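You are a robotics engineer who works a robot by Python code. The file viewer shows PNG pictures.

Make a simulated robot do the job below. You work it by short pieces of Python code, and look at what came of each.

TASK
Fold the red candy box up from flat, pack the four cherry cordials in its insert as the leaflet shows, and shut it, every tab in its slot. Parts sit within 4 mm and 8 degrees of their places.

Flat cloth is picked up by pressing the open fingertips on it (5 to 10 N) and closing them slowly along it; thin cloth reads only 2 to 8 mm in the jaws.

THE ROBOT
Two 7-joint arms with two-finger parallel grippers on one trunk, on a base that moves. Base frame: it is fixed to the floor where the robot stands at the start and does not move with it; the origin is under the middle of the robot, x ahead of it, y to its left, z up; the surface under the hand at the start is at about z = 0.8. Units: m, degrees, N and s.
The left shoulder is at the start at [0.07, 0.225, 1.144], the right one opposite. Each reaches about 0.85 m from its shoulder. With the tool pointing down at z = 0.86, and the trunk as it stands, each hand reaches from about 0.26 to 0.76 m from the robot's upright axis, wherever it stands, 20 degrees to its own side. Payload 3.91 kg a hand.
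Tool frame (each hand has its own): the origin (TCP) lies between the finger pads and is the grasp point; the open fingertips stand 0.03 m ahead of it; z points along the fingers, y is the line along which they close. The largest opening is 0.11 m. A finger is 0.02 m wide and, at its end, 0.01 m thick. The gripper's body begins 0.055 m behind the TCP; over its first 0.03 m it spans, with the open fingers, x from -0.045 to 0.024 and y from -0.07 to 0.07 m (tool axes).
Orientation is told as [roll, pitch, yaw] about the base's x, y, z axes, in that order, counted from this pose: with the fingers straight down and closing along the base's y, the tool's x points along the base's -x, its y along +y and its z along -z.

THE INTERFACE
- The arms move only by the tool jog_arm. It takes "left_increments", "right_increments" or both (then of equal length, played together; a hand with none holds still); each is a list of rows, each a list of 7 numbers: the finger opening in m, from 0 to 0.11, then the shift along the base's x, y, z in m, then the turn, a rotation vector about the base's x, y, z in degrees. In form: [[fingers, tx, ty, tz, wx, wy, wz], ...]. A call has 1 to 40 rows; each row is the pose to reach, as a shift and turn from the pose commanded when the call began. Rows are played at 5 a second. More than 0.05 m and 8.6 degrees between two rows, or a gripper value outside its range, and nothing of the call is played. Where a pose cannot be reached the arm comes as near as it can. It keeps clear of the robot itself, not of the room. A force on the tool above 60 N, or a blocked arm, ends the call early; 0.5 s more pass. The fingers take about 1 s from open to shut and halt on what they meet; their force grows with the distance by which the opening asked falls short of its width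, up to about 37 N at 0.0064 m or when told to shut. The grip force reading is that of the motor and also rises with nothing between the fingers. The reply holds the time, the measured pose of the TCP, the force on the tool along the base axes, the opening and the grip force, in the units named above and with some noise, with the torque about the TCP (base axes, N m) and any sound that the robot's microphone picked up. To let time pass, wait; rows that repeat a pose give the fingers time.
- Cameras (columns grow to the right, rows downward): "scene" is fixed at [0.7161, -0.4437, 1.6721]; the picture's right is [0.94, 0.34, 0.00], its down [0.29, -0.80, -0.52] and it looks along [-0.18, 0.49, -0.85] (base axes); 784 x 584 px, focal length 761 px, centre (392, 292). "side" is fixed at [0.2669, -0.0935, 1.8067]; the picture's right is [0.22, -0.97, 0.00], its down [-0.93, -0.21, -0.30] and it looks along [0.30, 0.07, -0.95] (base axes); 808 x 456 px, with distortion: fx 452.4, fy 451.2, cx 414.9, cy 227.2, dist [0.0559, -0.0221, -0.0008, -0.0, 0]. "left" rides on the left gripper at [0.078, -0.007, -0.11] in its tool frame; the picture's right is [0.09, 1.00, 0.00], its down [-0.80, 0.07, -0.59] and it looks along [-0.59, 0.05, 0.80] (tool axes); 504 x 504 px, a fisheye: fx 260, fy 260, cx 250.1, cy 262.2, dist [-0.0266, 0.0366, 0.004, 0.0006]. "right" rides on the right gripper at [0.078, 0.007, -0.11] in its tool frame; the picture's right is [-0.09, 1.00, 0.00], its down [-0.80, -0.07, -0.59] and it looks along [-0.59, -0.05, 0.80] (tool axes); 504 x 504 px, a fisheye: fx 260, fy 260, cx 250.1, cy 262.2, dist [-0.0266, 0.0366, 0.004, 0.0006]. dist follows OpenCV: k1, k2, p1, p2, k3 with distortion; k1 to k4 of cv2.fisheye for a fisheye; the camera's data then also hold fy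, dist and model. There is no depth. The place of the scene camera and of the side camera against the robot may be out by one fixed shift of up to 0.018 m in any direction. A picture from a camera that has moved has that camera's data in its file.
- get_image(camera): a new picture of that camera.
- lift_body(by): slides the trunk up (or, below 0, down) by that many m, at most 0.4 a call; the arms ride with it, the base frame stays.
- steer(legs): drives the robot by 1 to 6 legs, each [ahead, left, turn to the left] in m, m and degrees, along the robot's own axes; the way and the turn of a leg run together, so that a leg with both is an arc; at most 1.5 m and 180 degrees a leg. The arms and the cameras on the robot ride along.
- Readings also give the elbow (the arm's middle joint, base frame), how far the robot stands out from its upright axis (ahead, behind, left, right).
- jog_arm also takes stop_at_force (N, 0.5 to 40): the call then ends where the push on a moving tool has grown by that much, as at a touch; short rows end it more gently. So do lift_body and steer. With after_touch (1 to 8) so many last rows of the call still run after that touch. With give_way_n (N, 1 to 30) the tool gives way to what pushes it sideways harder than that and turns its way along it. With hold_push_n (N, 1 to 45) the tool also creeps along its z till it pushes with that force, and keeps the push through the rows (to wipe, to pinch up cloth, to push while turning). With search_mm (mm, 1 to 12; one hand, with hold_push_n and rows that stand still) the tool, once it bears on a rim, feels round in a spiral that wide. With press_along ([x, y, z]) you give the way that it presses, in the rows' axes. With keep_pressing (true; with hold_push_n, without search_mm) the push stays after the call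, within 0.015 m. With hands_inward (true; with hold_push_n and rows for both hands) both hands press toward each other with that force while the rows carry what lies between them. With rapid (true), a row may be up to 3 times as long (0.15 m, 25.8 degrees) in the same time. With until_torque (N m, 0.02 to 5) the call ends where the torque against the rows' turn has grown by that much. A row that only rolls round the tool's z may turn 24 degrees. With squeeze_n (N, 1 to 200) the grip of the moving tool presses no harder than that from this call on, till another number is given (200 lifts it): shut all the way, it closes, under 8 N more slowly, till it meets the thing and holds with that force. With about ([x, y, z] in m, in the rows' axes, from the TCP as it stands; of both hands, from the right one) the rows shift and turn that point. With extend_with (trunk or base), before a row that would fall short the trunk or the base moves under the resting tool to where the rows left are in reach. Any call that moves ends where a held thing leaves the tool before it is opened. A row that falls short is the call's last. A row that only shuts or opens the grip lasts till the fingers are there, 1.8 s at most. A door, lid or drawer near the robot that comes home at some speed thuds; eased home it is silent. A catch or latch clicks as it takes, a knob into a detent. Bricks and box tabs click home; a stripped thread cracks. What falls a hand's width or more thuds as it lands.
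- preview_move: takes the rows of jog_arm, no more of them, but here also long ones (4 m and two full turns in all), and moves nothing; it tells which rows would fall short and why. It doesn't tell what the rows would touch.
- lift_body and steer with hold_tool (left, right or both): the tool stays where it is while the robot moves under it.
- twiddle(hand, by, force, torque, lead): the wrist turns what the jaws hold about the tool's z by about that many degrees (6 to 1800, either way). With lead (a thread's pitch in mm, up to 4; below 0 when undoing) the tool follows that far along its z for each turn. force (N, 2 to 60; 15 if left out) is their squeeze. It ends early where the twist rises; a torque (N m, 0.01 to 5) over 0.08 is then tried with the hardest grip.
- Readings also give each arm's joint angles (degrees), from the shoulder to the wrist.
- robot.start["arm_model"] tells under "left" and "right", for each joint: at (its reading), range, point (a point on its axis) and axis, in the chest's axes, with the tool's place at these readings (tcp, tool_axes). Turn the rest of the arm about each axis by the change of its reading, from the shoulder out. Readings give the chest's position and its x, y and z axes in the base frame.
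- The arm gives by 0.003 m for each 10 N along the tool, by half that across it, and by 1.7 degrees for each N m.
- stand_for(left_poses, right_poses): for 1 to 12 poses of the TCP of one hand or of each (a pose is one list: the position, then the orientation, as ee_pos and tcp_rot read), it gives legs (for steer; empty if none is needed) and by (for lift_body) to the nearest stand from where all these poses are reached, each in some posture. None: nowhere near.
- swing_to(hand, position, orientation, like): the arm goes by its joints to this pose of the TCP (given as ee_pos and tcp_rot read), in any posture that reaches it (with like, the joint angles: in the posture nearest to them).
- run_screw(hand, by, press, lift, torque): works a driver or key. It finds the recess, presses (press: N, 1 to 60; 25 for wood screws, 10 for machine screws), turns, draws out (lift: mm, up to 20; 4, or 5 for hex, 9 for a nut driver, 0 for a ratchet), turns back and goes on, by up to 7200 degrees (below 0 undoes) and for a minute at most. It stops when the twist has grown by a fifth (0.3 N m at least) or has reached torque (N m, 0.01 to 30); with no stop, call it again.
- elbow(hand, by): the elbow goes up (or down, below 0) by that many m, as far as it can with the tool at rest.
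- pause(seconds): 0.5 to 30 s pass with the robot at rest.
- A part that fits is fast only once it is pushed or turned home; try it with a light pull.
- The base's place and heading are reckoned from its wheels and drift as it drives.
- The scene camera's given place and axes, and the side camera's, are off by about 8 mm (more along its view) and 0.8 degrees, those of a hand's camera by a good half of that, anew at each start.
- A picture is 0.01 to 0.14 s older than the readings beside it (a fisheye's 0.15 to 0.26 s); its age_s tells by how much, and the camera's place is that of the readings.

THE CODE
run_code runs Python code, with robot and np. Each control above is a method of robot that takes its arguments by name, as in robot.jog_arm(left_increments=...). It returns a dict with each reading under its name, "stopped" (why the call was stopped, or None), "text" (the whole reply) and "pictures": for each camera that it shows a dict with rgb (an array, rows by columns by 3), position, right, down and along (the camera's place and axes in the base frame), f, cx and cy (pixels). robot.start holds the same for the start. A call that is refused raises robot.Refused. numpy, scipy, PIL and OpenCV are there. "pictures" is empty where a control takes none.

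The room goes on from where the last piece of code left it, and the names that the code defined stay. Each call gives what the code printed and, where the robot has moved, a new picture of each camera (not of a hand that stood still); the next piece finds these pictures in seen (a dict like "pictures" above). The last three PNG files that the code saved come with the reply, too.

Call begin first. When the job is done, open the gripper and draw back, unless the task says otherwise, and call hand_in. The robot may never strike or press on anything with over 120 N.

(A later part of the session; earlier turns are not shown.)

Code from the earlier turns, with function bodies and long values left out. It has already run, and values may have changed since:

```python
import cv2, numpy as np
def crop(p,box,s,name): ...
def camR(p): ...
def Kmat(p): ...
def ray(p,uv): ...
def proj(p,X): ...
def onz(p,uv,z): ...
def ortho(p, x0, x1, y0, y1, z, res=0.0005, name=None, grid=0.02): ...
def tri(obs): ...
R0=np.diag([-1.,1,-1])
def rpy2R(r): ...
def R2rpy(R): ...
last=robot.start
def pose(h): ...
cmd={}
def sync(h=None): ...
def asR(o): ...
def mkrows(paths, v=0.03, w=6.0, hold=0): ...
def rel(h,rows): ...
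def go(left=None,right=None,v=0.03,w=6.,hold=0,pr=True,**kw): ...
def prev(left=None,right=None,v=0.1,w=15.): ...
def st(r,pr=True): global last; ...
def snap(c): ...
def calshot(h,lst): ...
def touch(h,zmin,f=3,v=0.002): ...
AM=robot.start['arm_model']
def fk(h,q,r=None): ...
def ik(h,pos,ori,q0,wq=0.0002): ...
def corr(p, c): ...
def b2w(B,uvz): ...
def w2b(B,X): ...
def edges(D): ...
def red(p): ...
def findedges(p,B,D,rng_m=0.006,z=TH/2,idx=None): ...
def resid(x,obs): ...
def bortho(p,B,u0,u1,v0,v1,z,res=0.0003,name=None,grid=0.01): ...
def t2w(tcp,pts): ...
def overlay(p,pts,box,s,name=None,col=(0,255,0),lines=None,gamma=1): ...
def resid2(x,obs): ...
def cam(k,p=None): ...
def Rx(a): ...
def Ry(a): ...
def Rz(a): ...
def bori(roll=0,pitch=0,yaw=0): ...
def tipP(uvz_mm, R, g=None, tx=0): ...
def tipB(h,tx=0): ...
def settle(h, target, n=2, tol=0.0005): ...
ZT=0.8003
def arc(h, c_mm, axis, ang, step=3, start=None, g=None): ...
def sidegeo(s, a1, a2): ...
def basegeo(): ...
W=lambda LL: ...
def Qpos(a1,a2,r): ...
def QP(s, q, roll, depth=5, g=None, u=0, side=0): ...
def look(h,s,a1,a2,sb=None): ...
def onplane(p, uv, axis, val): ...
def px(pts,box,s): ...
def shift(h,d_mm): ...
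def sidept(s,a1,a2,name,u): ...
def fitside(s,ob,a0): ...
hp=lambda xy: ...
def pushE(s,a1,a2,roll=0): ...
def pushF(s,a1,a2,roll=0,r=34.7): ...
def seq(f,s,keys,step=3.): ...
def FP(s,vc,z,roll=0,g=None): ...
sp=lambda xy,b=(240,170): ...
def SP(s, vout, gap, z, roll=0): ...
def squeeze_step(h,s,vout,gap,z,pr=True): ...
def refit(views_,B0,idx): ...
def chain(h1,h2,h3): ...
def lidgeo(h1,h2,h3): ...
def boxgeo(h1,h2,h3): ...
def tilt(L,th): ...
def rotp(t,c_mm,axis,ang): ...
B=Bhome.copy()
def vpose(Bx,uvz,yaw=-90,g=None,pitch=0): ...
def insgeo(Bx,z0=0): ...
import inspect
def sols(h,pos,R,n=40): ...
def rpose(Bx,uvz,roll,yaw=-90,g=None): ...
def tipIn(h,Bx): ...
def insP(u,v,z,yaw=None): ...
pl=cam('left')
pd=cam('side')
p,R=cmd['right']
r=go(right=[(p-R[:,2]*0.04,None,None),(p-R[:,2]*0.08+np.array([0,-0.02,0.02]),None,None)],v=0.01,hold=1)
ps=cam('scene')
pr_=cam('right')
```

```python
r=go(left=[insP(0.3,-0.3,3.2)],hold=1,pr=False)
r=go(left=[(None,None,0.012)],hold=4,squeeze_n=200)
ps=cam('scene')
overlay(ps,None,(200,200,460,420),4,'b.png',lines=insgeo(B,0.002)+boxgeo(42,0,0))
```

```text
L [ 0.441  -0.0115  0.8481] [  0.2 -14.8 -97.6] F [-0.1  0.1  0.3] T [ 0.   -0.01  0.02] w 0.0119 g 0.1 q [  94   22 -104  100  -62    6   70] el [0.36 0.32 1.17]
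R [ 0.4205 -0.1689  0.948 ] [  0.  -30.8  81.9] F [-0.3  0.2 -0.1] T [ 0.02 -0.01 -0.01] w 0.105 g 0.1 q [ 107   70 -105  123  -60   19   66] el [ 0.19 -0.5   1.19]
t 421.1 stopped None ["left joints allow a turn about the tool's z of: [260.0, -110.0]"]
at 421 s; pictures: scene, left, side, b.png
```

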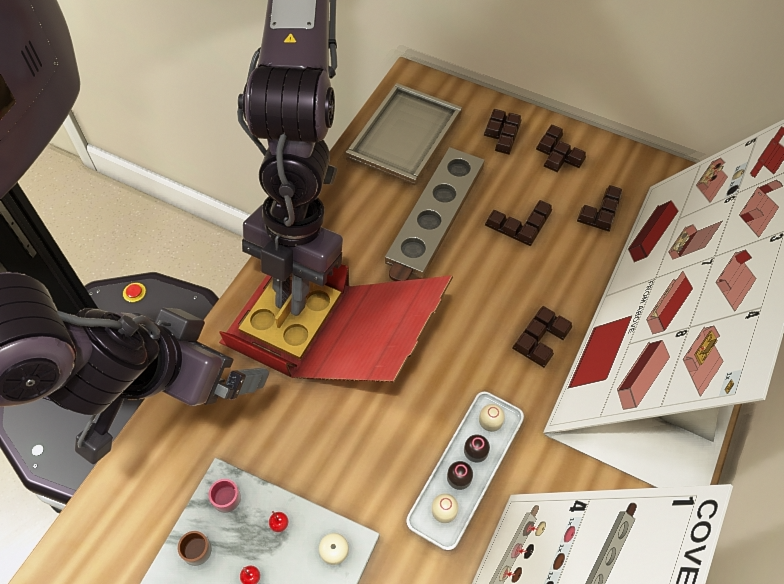

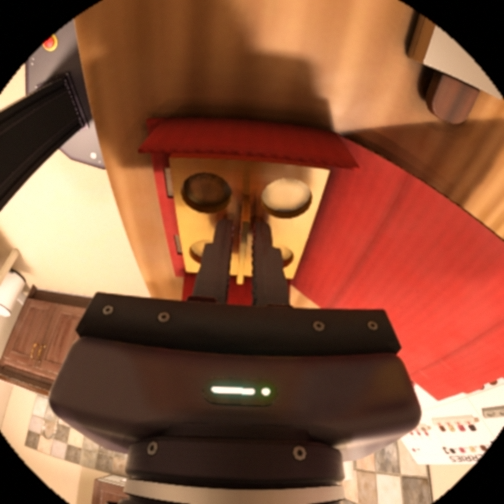

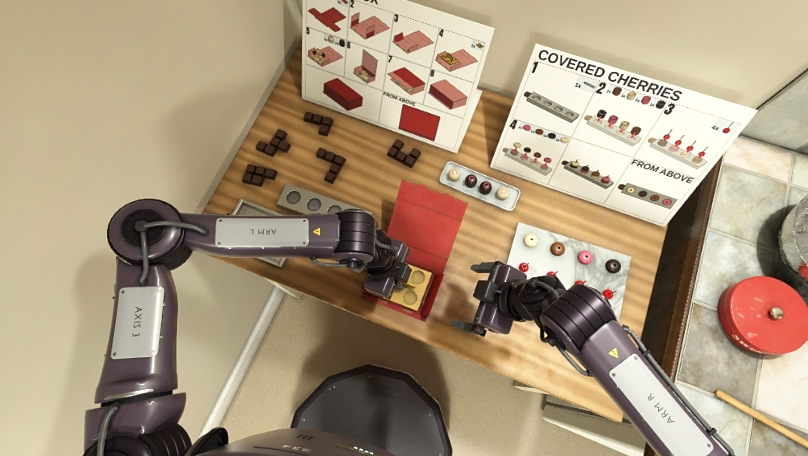

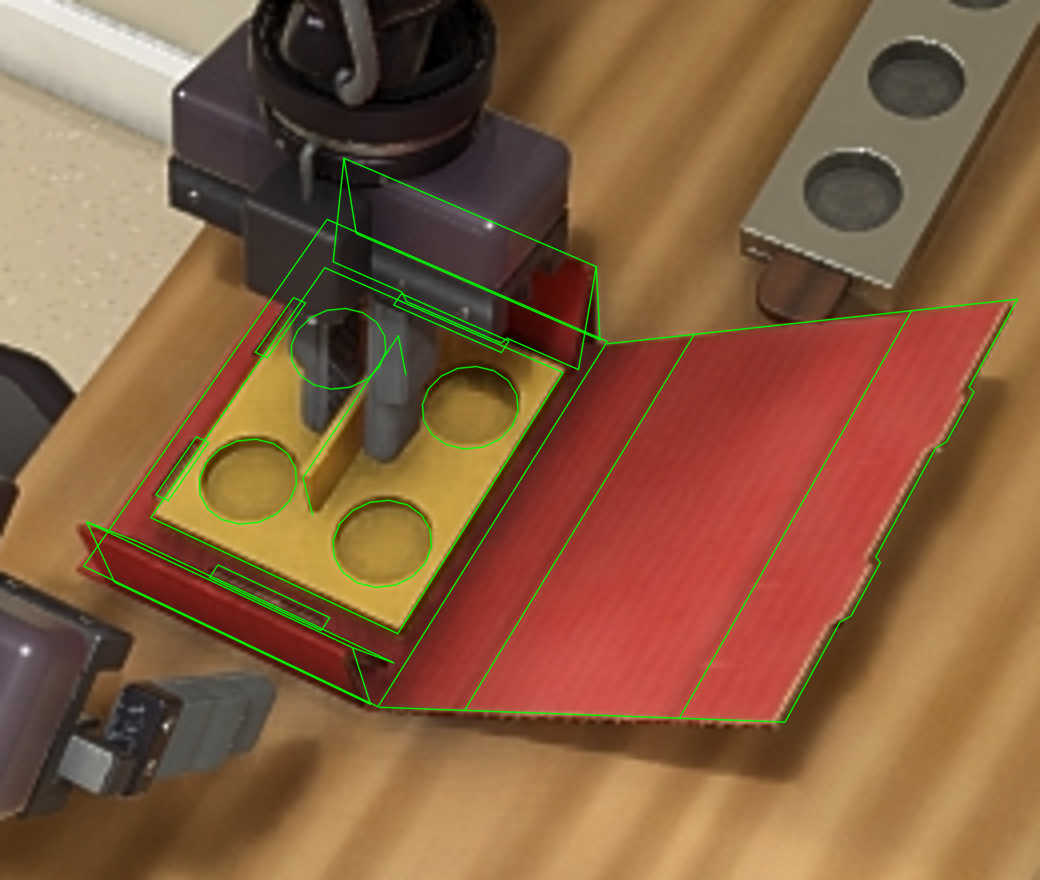

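```python
r=go(left=[insP(0.3,-0.3,30)],v=0.008,pr=False)
for w_ in [insP(0,0,90),insP(60,80,130),insP(130,200,120)]:
    r=go(left=[w_],v=0.025,pr=False); print(np.round(r['left_elbow'],3),r['left_joint angles'],tipB('left'))
r=st(robot.pause(seconds=0.5))
ps=cam('scene'); pd=cam('side')
overlay(ps,None,(200,200,460,420),4,'b.png',lines=insgeo(B,0.002))
crop(ps,(400,380,540,560),6,'a.png'); crop(pd,(430,150,530,220),10,'c.png')
```

```text
[0.347 0.326 1.212] [101.5, 23.8, -98.0, 102.9, -69.9, 13.6, 74.0] [  0.2   2.4 103.7]
[0.329 0.35  1.246] [109.6, 28.9, -103.6, 91.9, -72.2, 25.0, 58.7] [ 60.6  83.  144.7]
[0.324 0.352 1.25 ] [112.0, 28.2, -118.1, 69.7, -70.9, 36.3, 35.8] [130.7 203.  133.5]
L [0.5969 0.1701 0.9631] [  0.1 -14.9 -97.6] F [ 0.2 -0.  -0. ] T [-0.01  0.    0.02] w 0.0119 g 0.1 q [ 112   28 -118   70  -71   36   36] el [0.33 0.35 1.25]
R [ 0.4207 -0.1685  0.948 ] [  0.  -30.8  81.9] F [ 0.3  0.2 -0.2] T [ 0.   -0.02  0.01] w 0.105 g 0.0 q [ 109   70 -107  123  -59   19   67] el [ 0.18 -0.5   1.19]
t 427.0 stopped None []
at 427 s; pictures: scene, left, side, b.png, a.png, c.png
```

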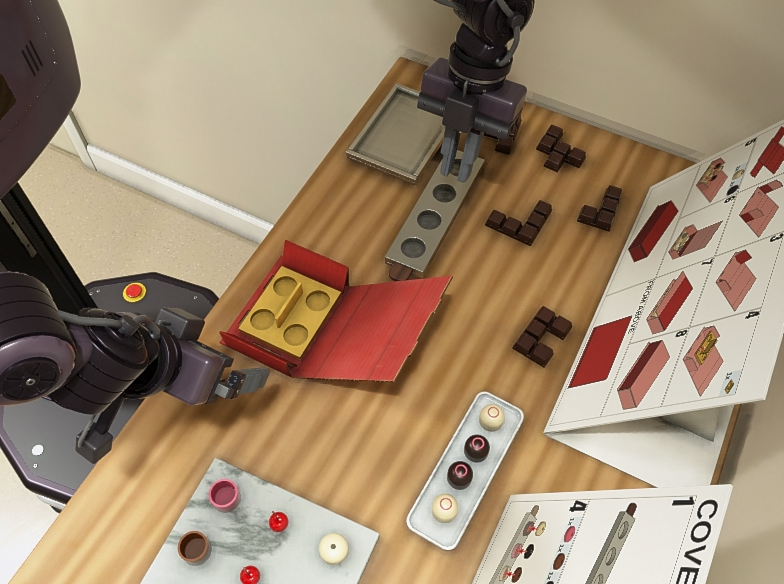

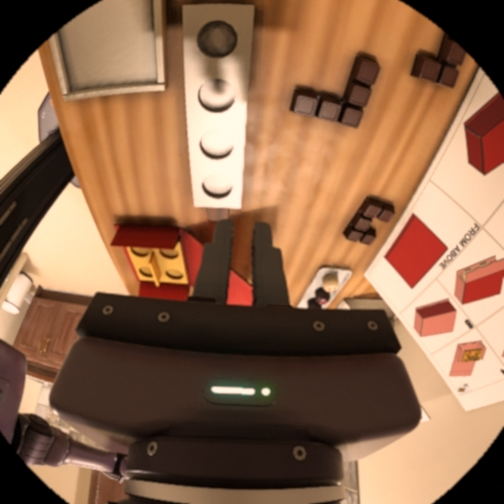

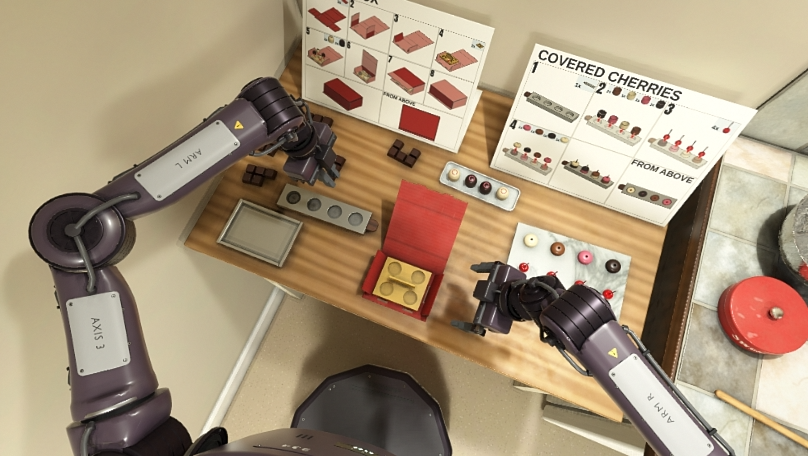

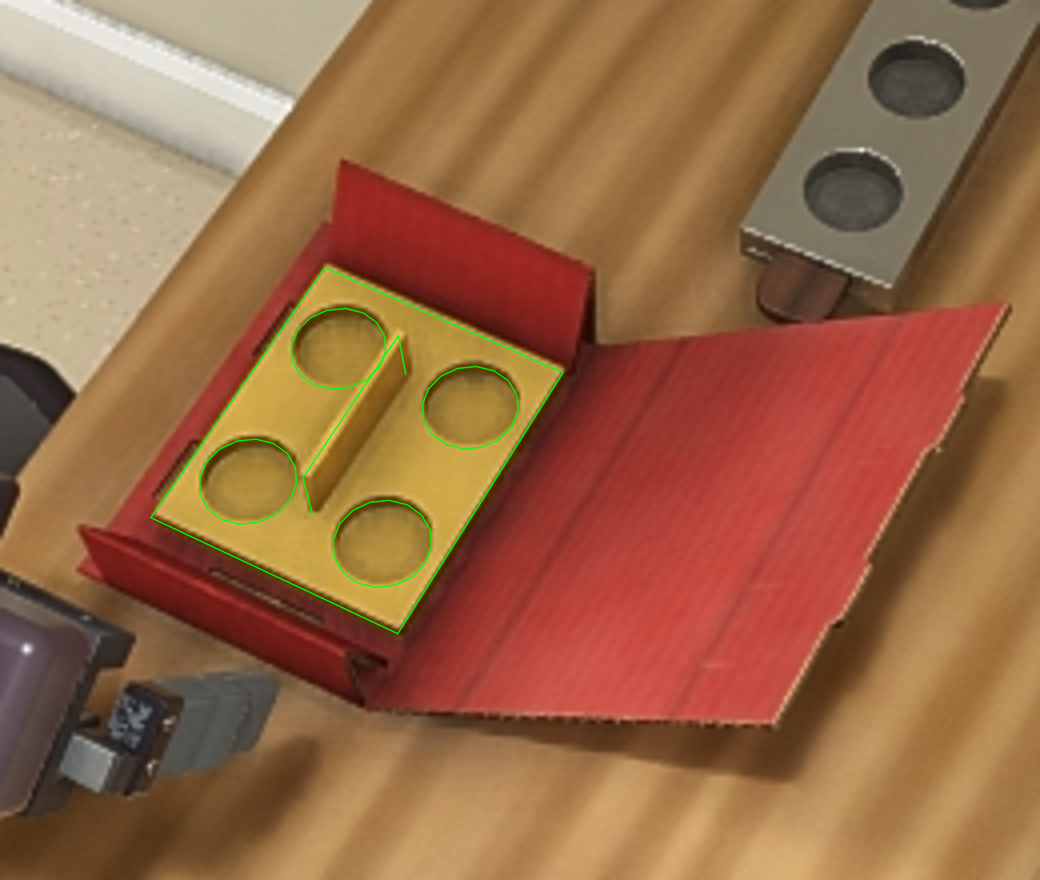

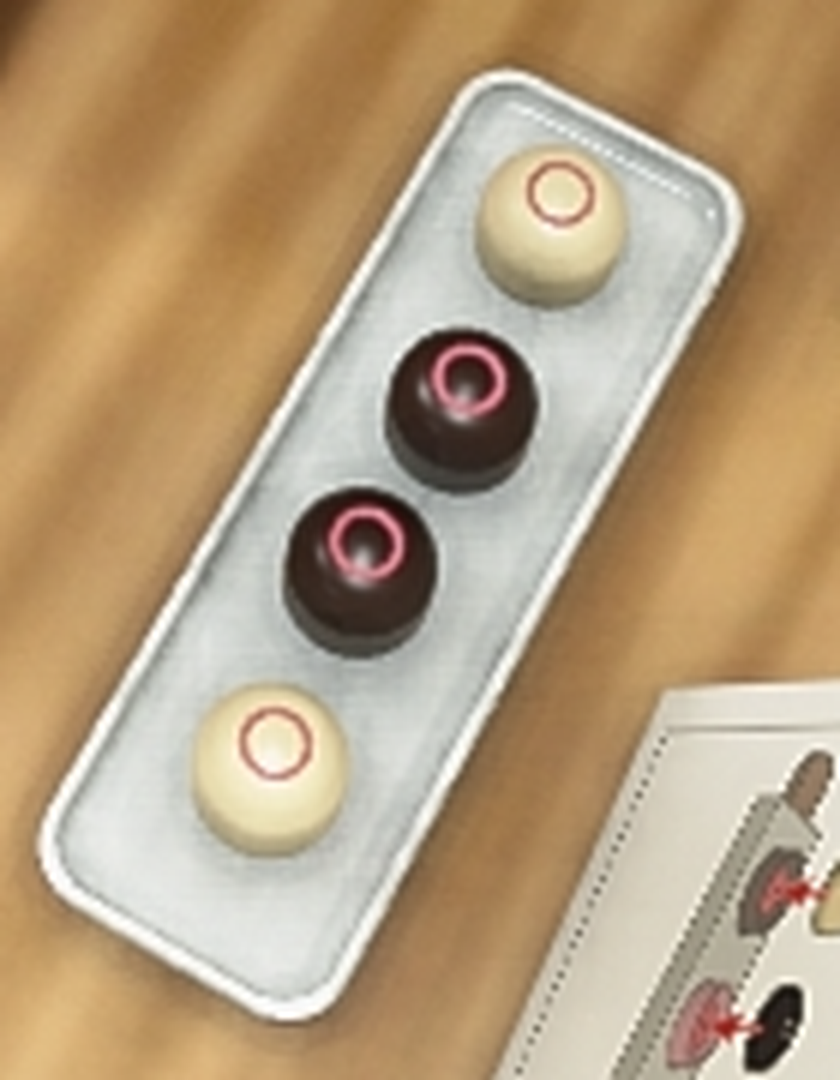

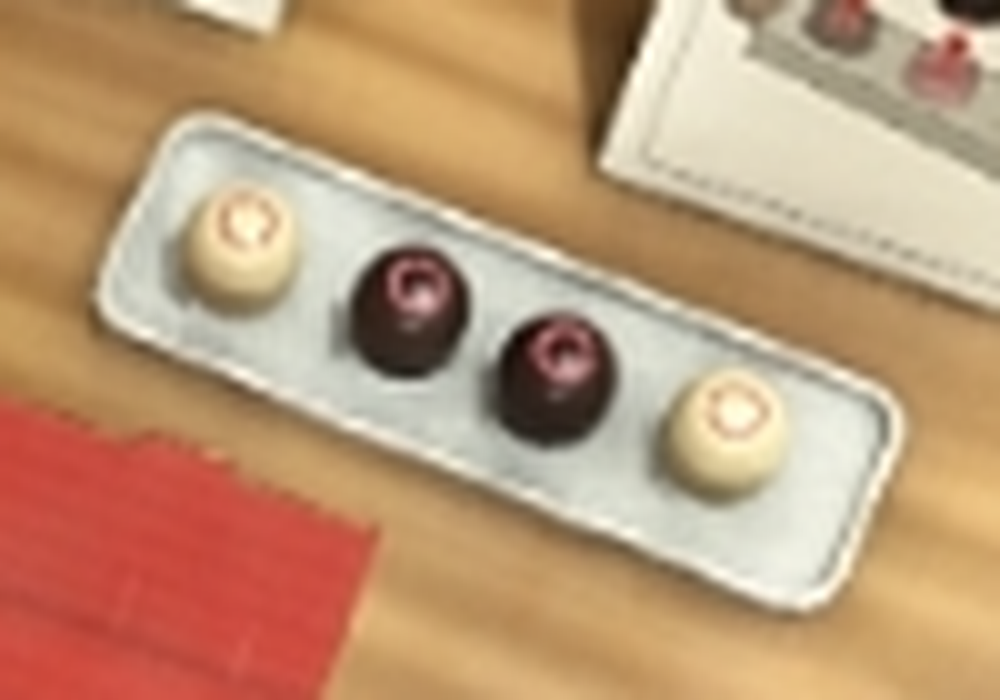

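```python
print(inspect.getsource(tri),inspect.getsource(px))
sa=[(560,193),(468,380),(366,542),(275,743)]; sc=[(247,220),(416,285),(563,350),(735,410)]
f1=lambda q:((q[0]+0.5)/6+400-0.5,(q[1]+0.5)/6+380-0.5); f2=lambda q:((q[0]+0.5)/10+430-0.5,(q[1]+0.5)/10+150-0.5)
def tri2(ps_,uvs):
    A=np.zeros((3,3)); b=np.zeros(3); ds=[]
    for p,uv in zip(ps_,uvs):
        d=np.ravel(ray(p,uv)); d=d/np.linalg.norm(d); M=np.eye(3)-np.outer(d,d); A+=M; b+=M@p['position']; ds.append(M)
    X=np.linalg.solve(A,b); return X,[round(1000*np.linalg.norm(M@(X-p['position'])),2) for M,p in zip(ds,ps_)]
CO=[]
for a,c in zip(sa,sc):
    X,e=tri2([ps,pd],[f1(a),f2(c)]); CO.append(X); print(np.round(X,4),X[2]-ZT,e)
CO=np.array(CO); print(np.linalg.norm(np.diff(CO,axis=0),axis=1))
# diameter
for a,(l,r_) in zip(CO,[((476,225),(626,225)),((385,408),(540,408)),((282,570),(438,570)),((191,768),(350,768))]):
    print(np.linalg.norm(onz(ps,f1(l),ZT+0.012)-onz(ps,f1(r_),ZT+0.012)))
for c in CO:
    print(robot.stand_for(right_poses=[[c[0],c[1],ZT+0.042,0,0,80],[c[0],c[1],ZT+0.1,0,0,80]])['text'][:200])
```

```text
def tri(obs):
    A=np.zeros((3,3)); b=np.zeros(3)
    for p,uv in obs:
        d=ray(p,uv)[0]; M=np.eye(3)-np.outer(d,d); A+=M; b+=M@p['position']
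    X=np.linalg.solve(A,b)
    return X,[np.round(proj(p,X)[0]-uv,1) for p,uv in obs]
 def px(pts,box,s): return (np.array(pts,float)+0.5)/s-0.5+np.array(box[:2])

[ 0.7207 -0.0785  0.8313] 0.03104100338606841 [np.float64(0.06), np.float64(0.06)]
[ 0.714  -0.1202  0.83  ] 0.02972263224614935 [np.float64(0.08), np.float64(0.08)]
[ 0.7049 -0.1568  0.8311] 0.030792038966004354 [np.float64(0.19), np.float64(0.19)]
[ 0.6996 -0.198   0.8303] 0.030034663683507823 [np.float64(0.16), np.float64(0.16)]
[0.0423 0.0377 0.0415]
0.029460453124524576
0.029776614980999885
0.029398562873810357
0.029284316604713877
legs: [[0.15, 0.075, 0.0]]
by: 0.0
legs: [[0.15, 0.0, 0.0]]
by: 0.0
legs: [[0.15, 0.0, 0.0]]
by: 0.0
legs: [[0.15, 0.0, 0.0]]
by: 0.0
at 427 s; pictures: scene, side
```

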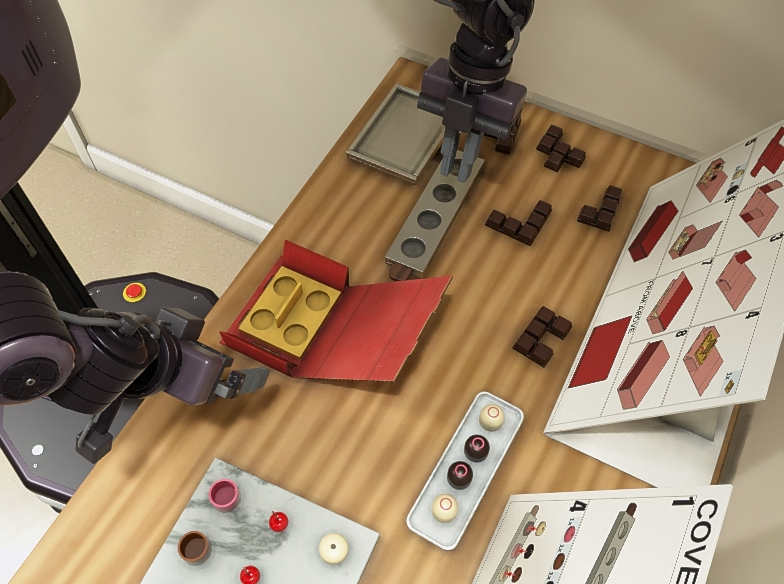

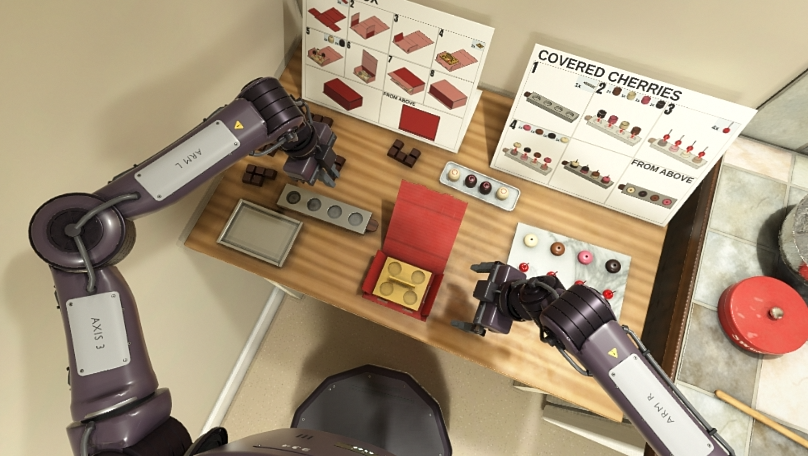

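```python
q0=np.array(last['right_joint angles'])
def VW(xy,ztip,yaw,g=None): return (np.array([xy[0],xy[1],ZT+ztip/1000.+0.03]),Rz(yaw)@R0,g)
for dx in(0.06,0.08,0.10,0.12):
    print('dx',dx)
    for nm,(p,R,_),qq in [('c0',VW(CO[0],10,80),[100,10,-120,50,-60,50,30]),('c0up',VW(CO[0],70,80),[100,10,-120,50,-60,50,30]),('c3',VW(CO[3],10,80),[100,10,-120,50,-60,50,30]),
       ('FL',vpose(B,(-24.7,27.8,12),180),[100,30,-100,110,-70,10,0]),('FR',vpose(B,(-24.7,-27.8,12),180),[100,30,-100,110,-70,10,0]),('FLup',vpose(B,(-24.7,27.8,70),180),[100,30,-100,110,-70,10,0])]:
        q,e=ik('right',p-np.array([dx,0,0]),R,np.array(qq,float)); print(' ',nm,np.round(q).astype(int),round(e,4),np.round(fk('right',q)[2][3]+[dx,0,0],2))
print(AM['right']['range'])
print(last['stands out'])
```

```text
dx 0.06
  c0 [  92  -13 -147   23  -60   52   60] 0.0018 [ 0.42 -0.15  1.15]
  c0up [  99  -11 -145   28  -65   54   58] 0.0006 [ 0.42 -0.15  1.19]
  c3 [  97   12 -128   47  -66   30   49] 0.0001 [ 0.43 -0.27  1.18]
  FL [  96   11 -106  109  -75    1   14] 0.0001 [ 0.43 -0.27  1.18]
  FR [  97   22 -107  117  -74   -1   12] 0.0001 [ 0.41 -0.32  1.18]
  FLup [ 102   13 -100  112  -79    8   16] 0.0001 [ 0.42 -0.27  1.22]
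dx 0.08
  c0 [  94   -6 -130   34  -68   36   55] 0.0002 [ 0.45 -0.18  1.17]
  c0up [ 101   -5 -129   37  -73   38   54] 0.0001 [ 0.45 -0.18  1.2 ]
  c3 [ 100   17 -126   57  -66   25   52] 0.0002 [ 0.44 -0.3   1.19]
  FL [  96   11 -105  112  -75    0   18] 0.0001 [ 0.45 -0.26  1.18]
  FR [  96   22 -107  121  -75   -2   16] 0.0001 [ 0.44 -0.32  1.18]
  FLup [ 102   12 -100  115  -79    8   20] 0.0001 [ 0.44 -0.27  1.22]
dx 0.1
  c0 [  96    1 -124   46  -68   28   59] 0.0001 [ 0.47 -0.21  1.18]
  c0up [ 103    1 -124   49  -73   32   59] 0.0001 [ 0.47 -0.22  1.22]
  c3 [ 101   21 -125   65  -65   22   56] 0.0002 [ 0.45 -0.32  1.2 ]
  FL [  95   11 -105  115  -75   -1   22] 0.0001 [ 0.47 -0.26  1.18]
  FR [  96   21 -107  124  -75   -3   20] 0.0001 [ 0.46 -0.32  1.18]
  FLup [102  12 -99 119 -79   7  24] 0.0001 [ 0.46 -0.27  1.22]
dx 0.12
  c0 [  98    5 -122   56  -68   24   63] 0.0002 [ 0.49 -0.23  1.19]
  c0up [ 105    6 -121   59  -72   28   63] 0.0002 [ 0.48 -0.24  1.23]
  c3 [ 103   25 -125   72  -65   20   59] 0.0002 [ 0.47 -0.34  1.21]
  FL [  95   10 -105  119  -76   -2   26] 0.0001 [ 0.49 -0.26  1.18]
  FR [  96   21 -106  128  -75   -4   24] 0.0001 [ 0.48 -0.31  1.18]
  FLup [102  11 -98 122 -79   7  28] 0.0001 [ 0.48 -0.26  1.22]
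[[-66.0, 170.0], [-23.0, 147.0], [-147.0, 147.0], [2.0, 144.0], [-84.0, 84.0], [-115.0, 115.0], [-172.0, 172.0]]
[0.659, 0.265, 0.43, 0.573]
at 427 s; pictures: none, as the robot has not moved
```

```python
r=go(right=[VW((0.43,-0.21),150,80,0.045)],v=0.02,w=5,hold=1)
r=st(robot.steer(legs=[[0.09,0,0]]))
print(r['robot x, y, heading'],r['chest position'])
sync()
ps=cam('scene')
def toolpts(h):
    p,R=pose(h); w=last[h+'_grip_width']/2
    return [p+np.array([(x,s*w,0.03),(x,s*(w+0.01),0.03),(-x,s*(w+0.01),0.03),(-x,s*w,0.03),(x,s*w,0.03)])@R.T for s in(1,-1) for x in(0.008,)]
overlay(ps,None,(150,50,650,500),2.2,'b.png',lines=toolpts('left')+toolpts('right'))
```

```text
L [0.5967 0.1704 0.9632] [  0.1 -14.9 -97.6] F [1.1 0.4 0.5] T [ 0.   -0.03  0.  ] w 0.0119 g 0.1 q [ 112   28 -118   70  -71   36   36] el [0.33 0.35 1.25]
R [ 0.4283 -0.2099  0.9814] [-0.2  0.1 79.7] F [ 0.1 -0.1  0.9] T [-0.02 -0.02  0.  ] w 0.0441 g 0.1 q [ 130   47 -121  118  -78   23   76] el [ 0.24 -0.43  1.29]
t 428.8 stopped None ["right joints allow a turn about the tool's z of: [90.0, -250.0]"]
L [0.6867 0.1694 0.9621] [  0.  -14.9 -97.7] F [-0.2  0.2 -0.4] T [ 0.02 -0.03  0.  ] w 0.0119 g 0.0 q [ 112   28 -118   70  -71   36   36] el [0.41 0.35 1.25]
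R [ 0.5195 -0.2093  0.9805] [-0.1  0.1 79.8] F [-0.1 -0.5 -0.1] T [-0.01 -0.01  0.04] w 0.0441 g 0.1 q [ 130   47 -121  117  -78   23   76] el [ 0.33 -0.43  1.29]
t 430.5 stopped None []
[0.0891, 0.0015, -0.4] [0.0957, 0.0001, 1.1567]
at 431 s; pictures: scene, right, left, side, b.png
```

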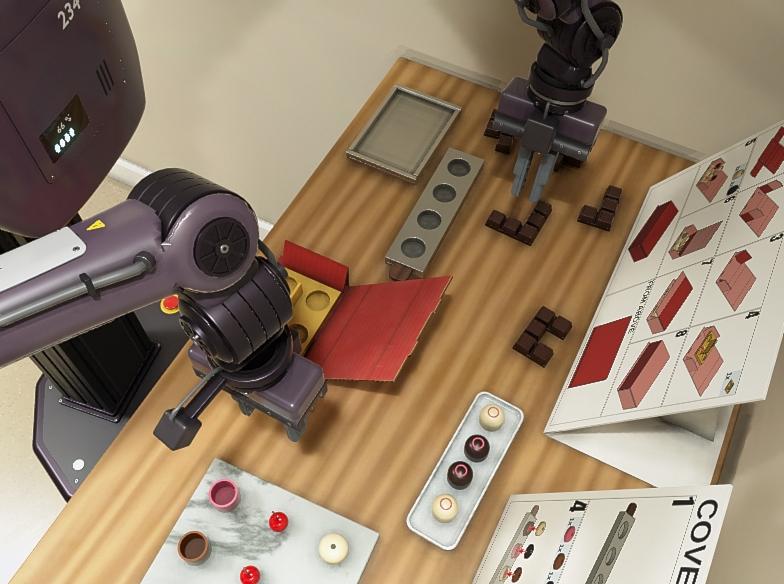

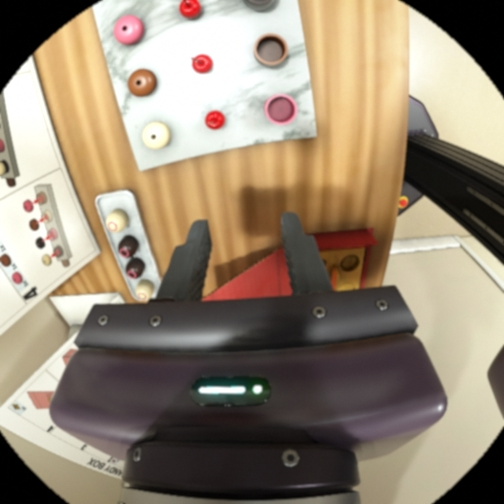

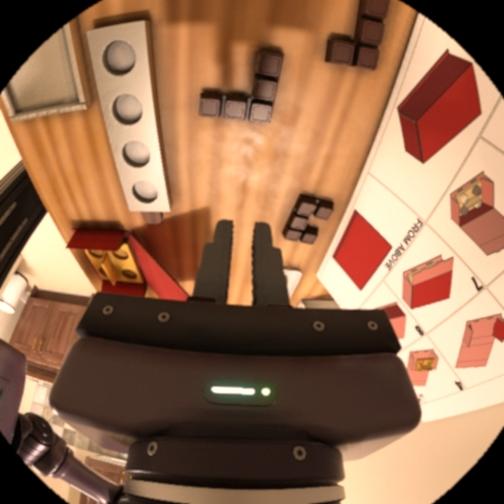

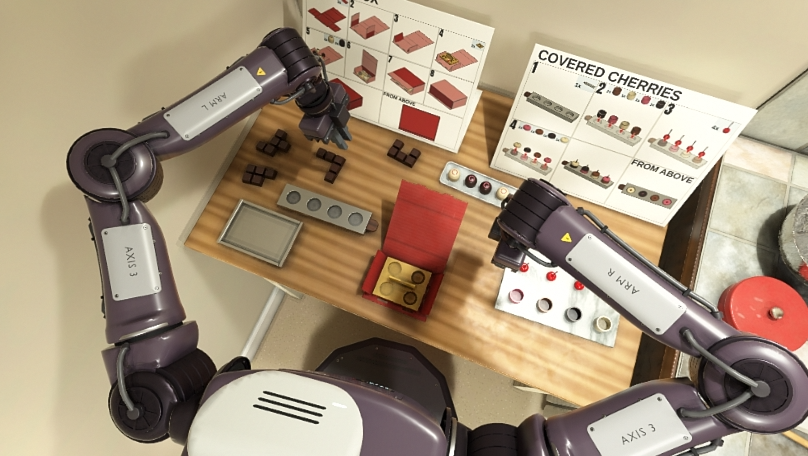

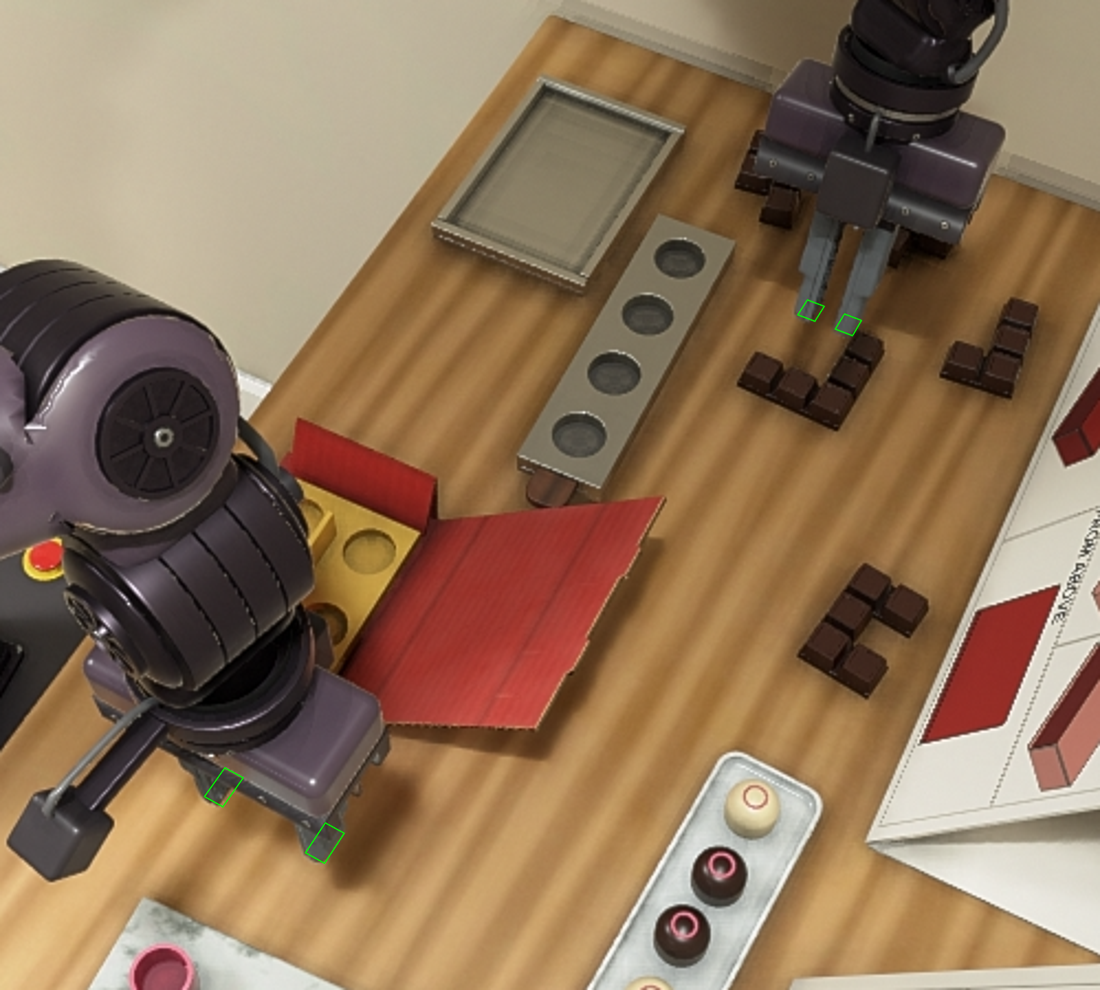

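```python
pd=cam('side')
for a,b in [((512,494),(490,167)),((731,485),(535,44)),((545,434),(459,153))]:
    print(tri([(ps,np.array(a,float)),(pd,np.array(b,float))]))
path=[VW((0.62,-0.215),130,80),VW(CO[3],90,80),VW(CO[3],55,80)]
prev(right=path)
r=go(right=path,v=0.02,hold=2)
pr_=cam('right')
def cgeo(X,zb=None):
    a=np.linspace(0,2*np.pi,21); zb=X[2]-0.027 if zb is None else zb
    return [np.c_[X[0]+0.0062*np.cos(a),X[1]+0.0062*np.sin(a),np.full(21,X[2])],np.c_[X[0]+0.0147*np.cos(a),X[1]+0.0147*np.sin(a),np.full(21,zb)]]
overlay(pr_,None,(130,120,370,320),4,'a.png',lines=sum([cgeo(c) for c in CO],[]))
crop(pr_,(130,120,370,320),4,'b.png')
```

```text
(array([ 0.7653, -0.1579,  0.8064]), [array([-1.6,  1.1]), array([-0.5, -0.7])])
(array([ 0.913 , -0.1792,  1.0635]), [array([-0.9,  0.6]), array([-0.2, -0.4])])
(array([ 0.784 , -0.0777,  0.8092]), [array([-1.6,  1. ]), array([-0.5, -0.8])])
every row is in reach
L [0.6863 0.1696 0.9644] [  0.1 -14.9 -97.7] F [0.1 0.1 0.2] T [-0.03 -0.01  0.02] w 0.0119 g 0.1 q [ 112   28 -118   70  -71   36   36] el [0.42 0.35 1.25]
R [ 0.6981 -0.1987  0.8848] [-0.2  0.1 79.9] F [0.2 0.1 0.1] T [ 0.   -0.03  0.03] w 0.0441 g 0.2 q [ 109   20 -130   68  -65   28   58] el [ 0.44 -0.32  1.24]
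t 434.3 stopped None ["right joints allow a turn about the tool's z of: [120.0, -240.0]"]
at 434 s; pictures: scene, right, side, a.png, b.png
```

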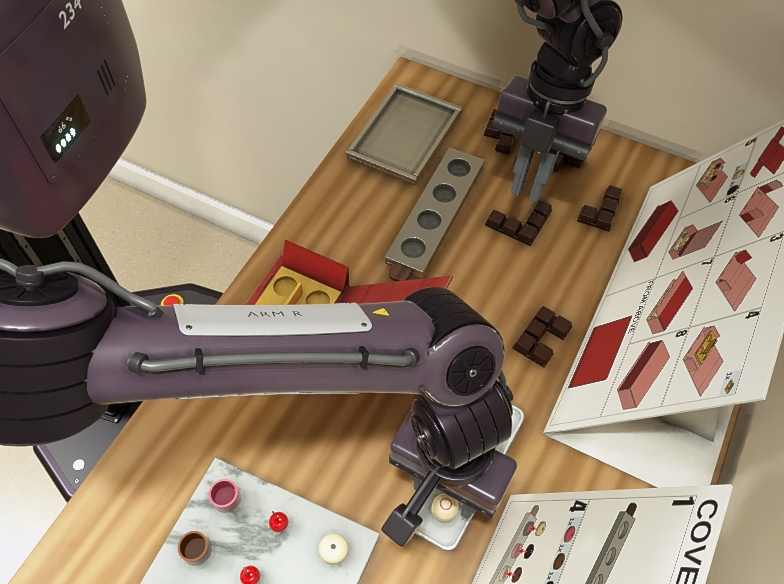

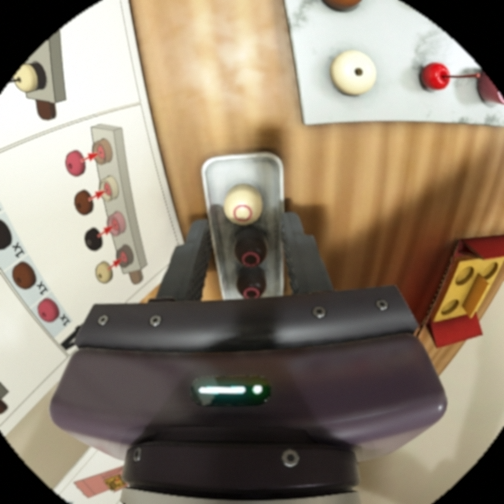

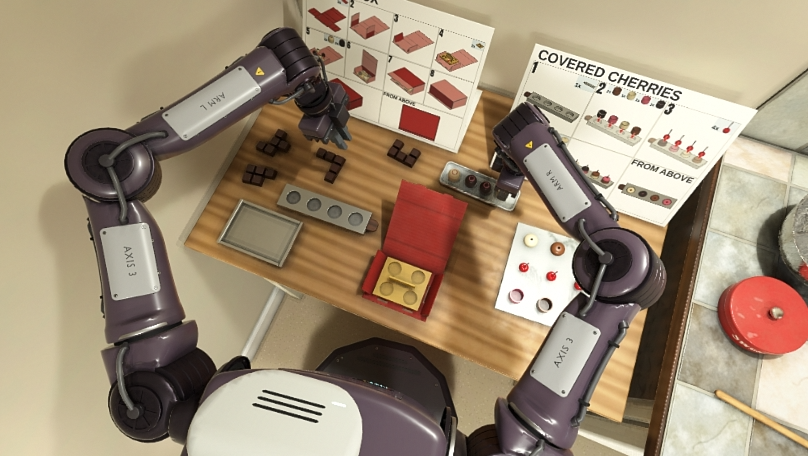

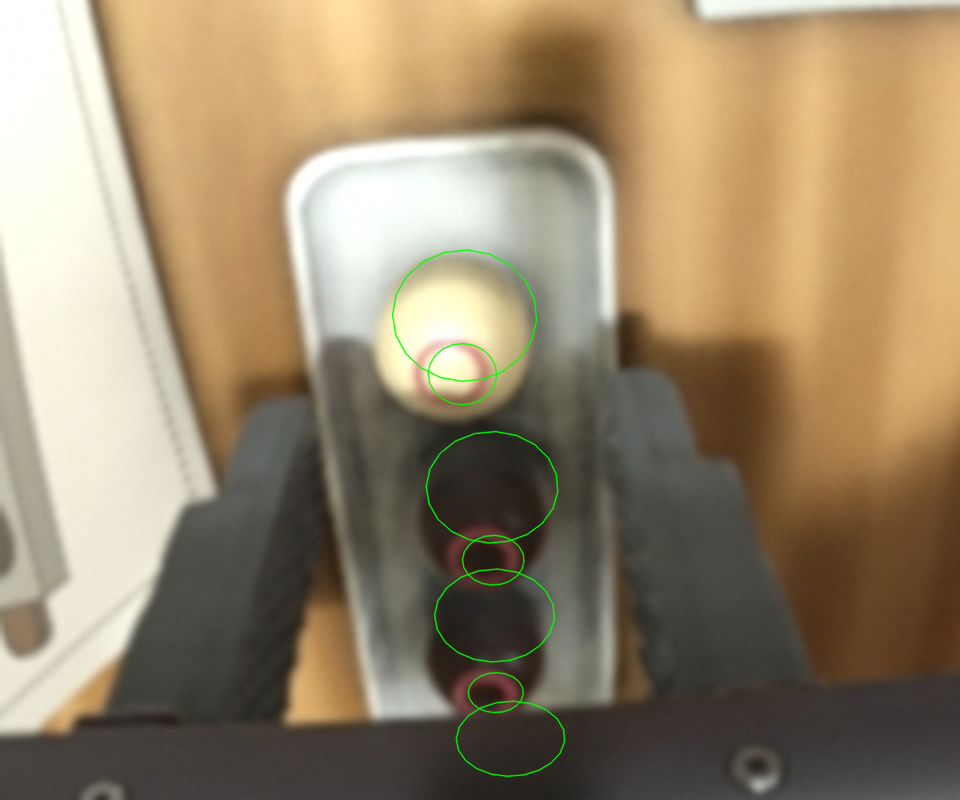

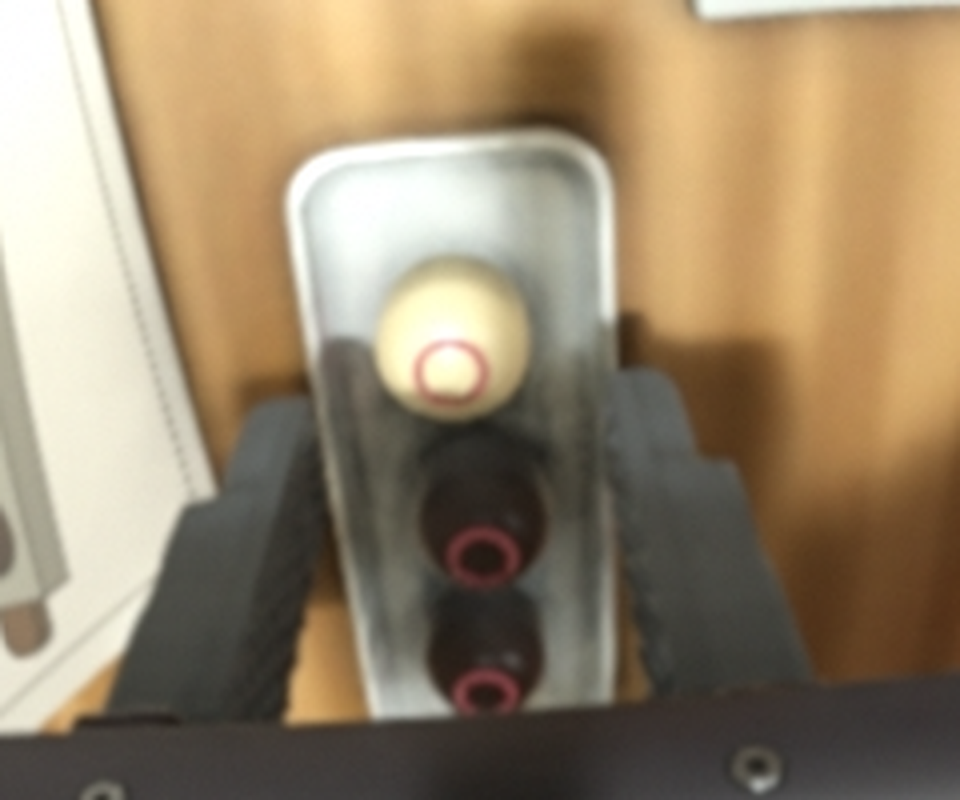

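```python
def findring(p,X,rad=0.0064,search=0.008,z=None):
    # ortho patch at ring height, fit a pink ring
    z=ZT+0.0304 if z is None else z; res=0.0002; n=int((search+rad+0.002)/res)
    g=np.arange(-n,n+1)*res; GX,GY=np.meshgrid(g,g,indexing='ij')
    uv=proj(p,np.c_[X[0]+GX.ravel(),X[1]+GY.ravel(),np.full(GX.size,z)]).astype(np.float32)
    im=cv2.remap(p['rgb'],uv[:,0].reshape(GX.shape),uv[:,1].reshape(GX.shape),cv2.INTER_CUBIC).astype(np.float32)
    pink=im[...,0]-im[...,1]
    m=int((rad+0.002)/res); k=np.arange(-m,m+1)*res; D=np.hypot(*np.meshgrid(k,k))
    T=np.exp(-((D-rad)/0.0009)**2).astype(np.float32)
    s=cv2.matchTemplate(pink,T,cv2.TM_CCOEFF_NORMED); i,j=np.unravel_index(s.argmax(),s.shape)
    return np.array([X[0]+g[i+m],X[1]+g[j+m],z]),float(s.max())
for c in CO[1:]:
    X,s=findring(pr_,c); print(np.round((X-c)*1000,1),s)
X,s=findring(pr_,CO[3]); print(pose('right')[0]-cmd['right'][0])
r=go(right=[VW(X,40,80,0.04)],v=0.01,hold=1,pr=False)
r=go(right=[VW(X,13.5,80,0.04)],v=0.005,hold=2,stop_at_force=2.5)
pr_=cam('right'); X2,s=findring(pr_,X); p,R=pose('right'); print('ring in tool',np.round(R.T@(X2-p)*1000,1),s)
crop(pr_,(130,120,370,320),4,'b.png'); ps=cam('scene'); crop(ps,(380,420,540,570),6,'a.png')
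```

```text
[ 2.2 -0.6  0.7] 0.5316369533538818
[ 1.8 -1.  -0.4] 0.704894483089447
[ 1.8 -0.6  0.4] 0.7572396397590637
[-0.0015 -0.0007 -0.0005]
L [0.6863 0.1696 0.9642] [  0.1 -14.9 -97.7] F [-0.2 -0.3 -0.1] T [-0.03 -0.01  0.01] w 0.0119 g 0.1 q [ 112   28 -118   70  -71   36   36] el [0.42 0.36 1.26]
R [ 0.6995 -0.1993  0.8434] [-0.1  0.1 79.9] F [ 0.  -0.  -0.3] T [0.   0.03 0.05] w 0.0404 g 0.0 q [ 101   20 -126   63  -65   23   55] el [ 0.44 -0.32  1.21]
t 436.9 stopped None ["right joints allow a turn about the tool's z of: [130.0, -240.0]"]
ring in tool [-0.9 -0.5 12.7] 0.6821379661560059
at 437 s; pictures: scene, right, side, b.png, a.png
```

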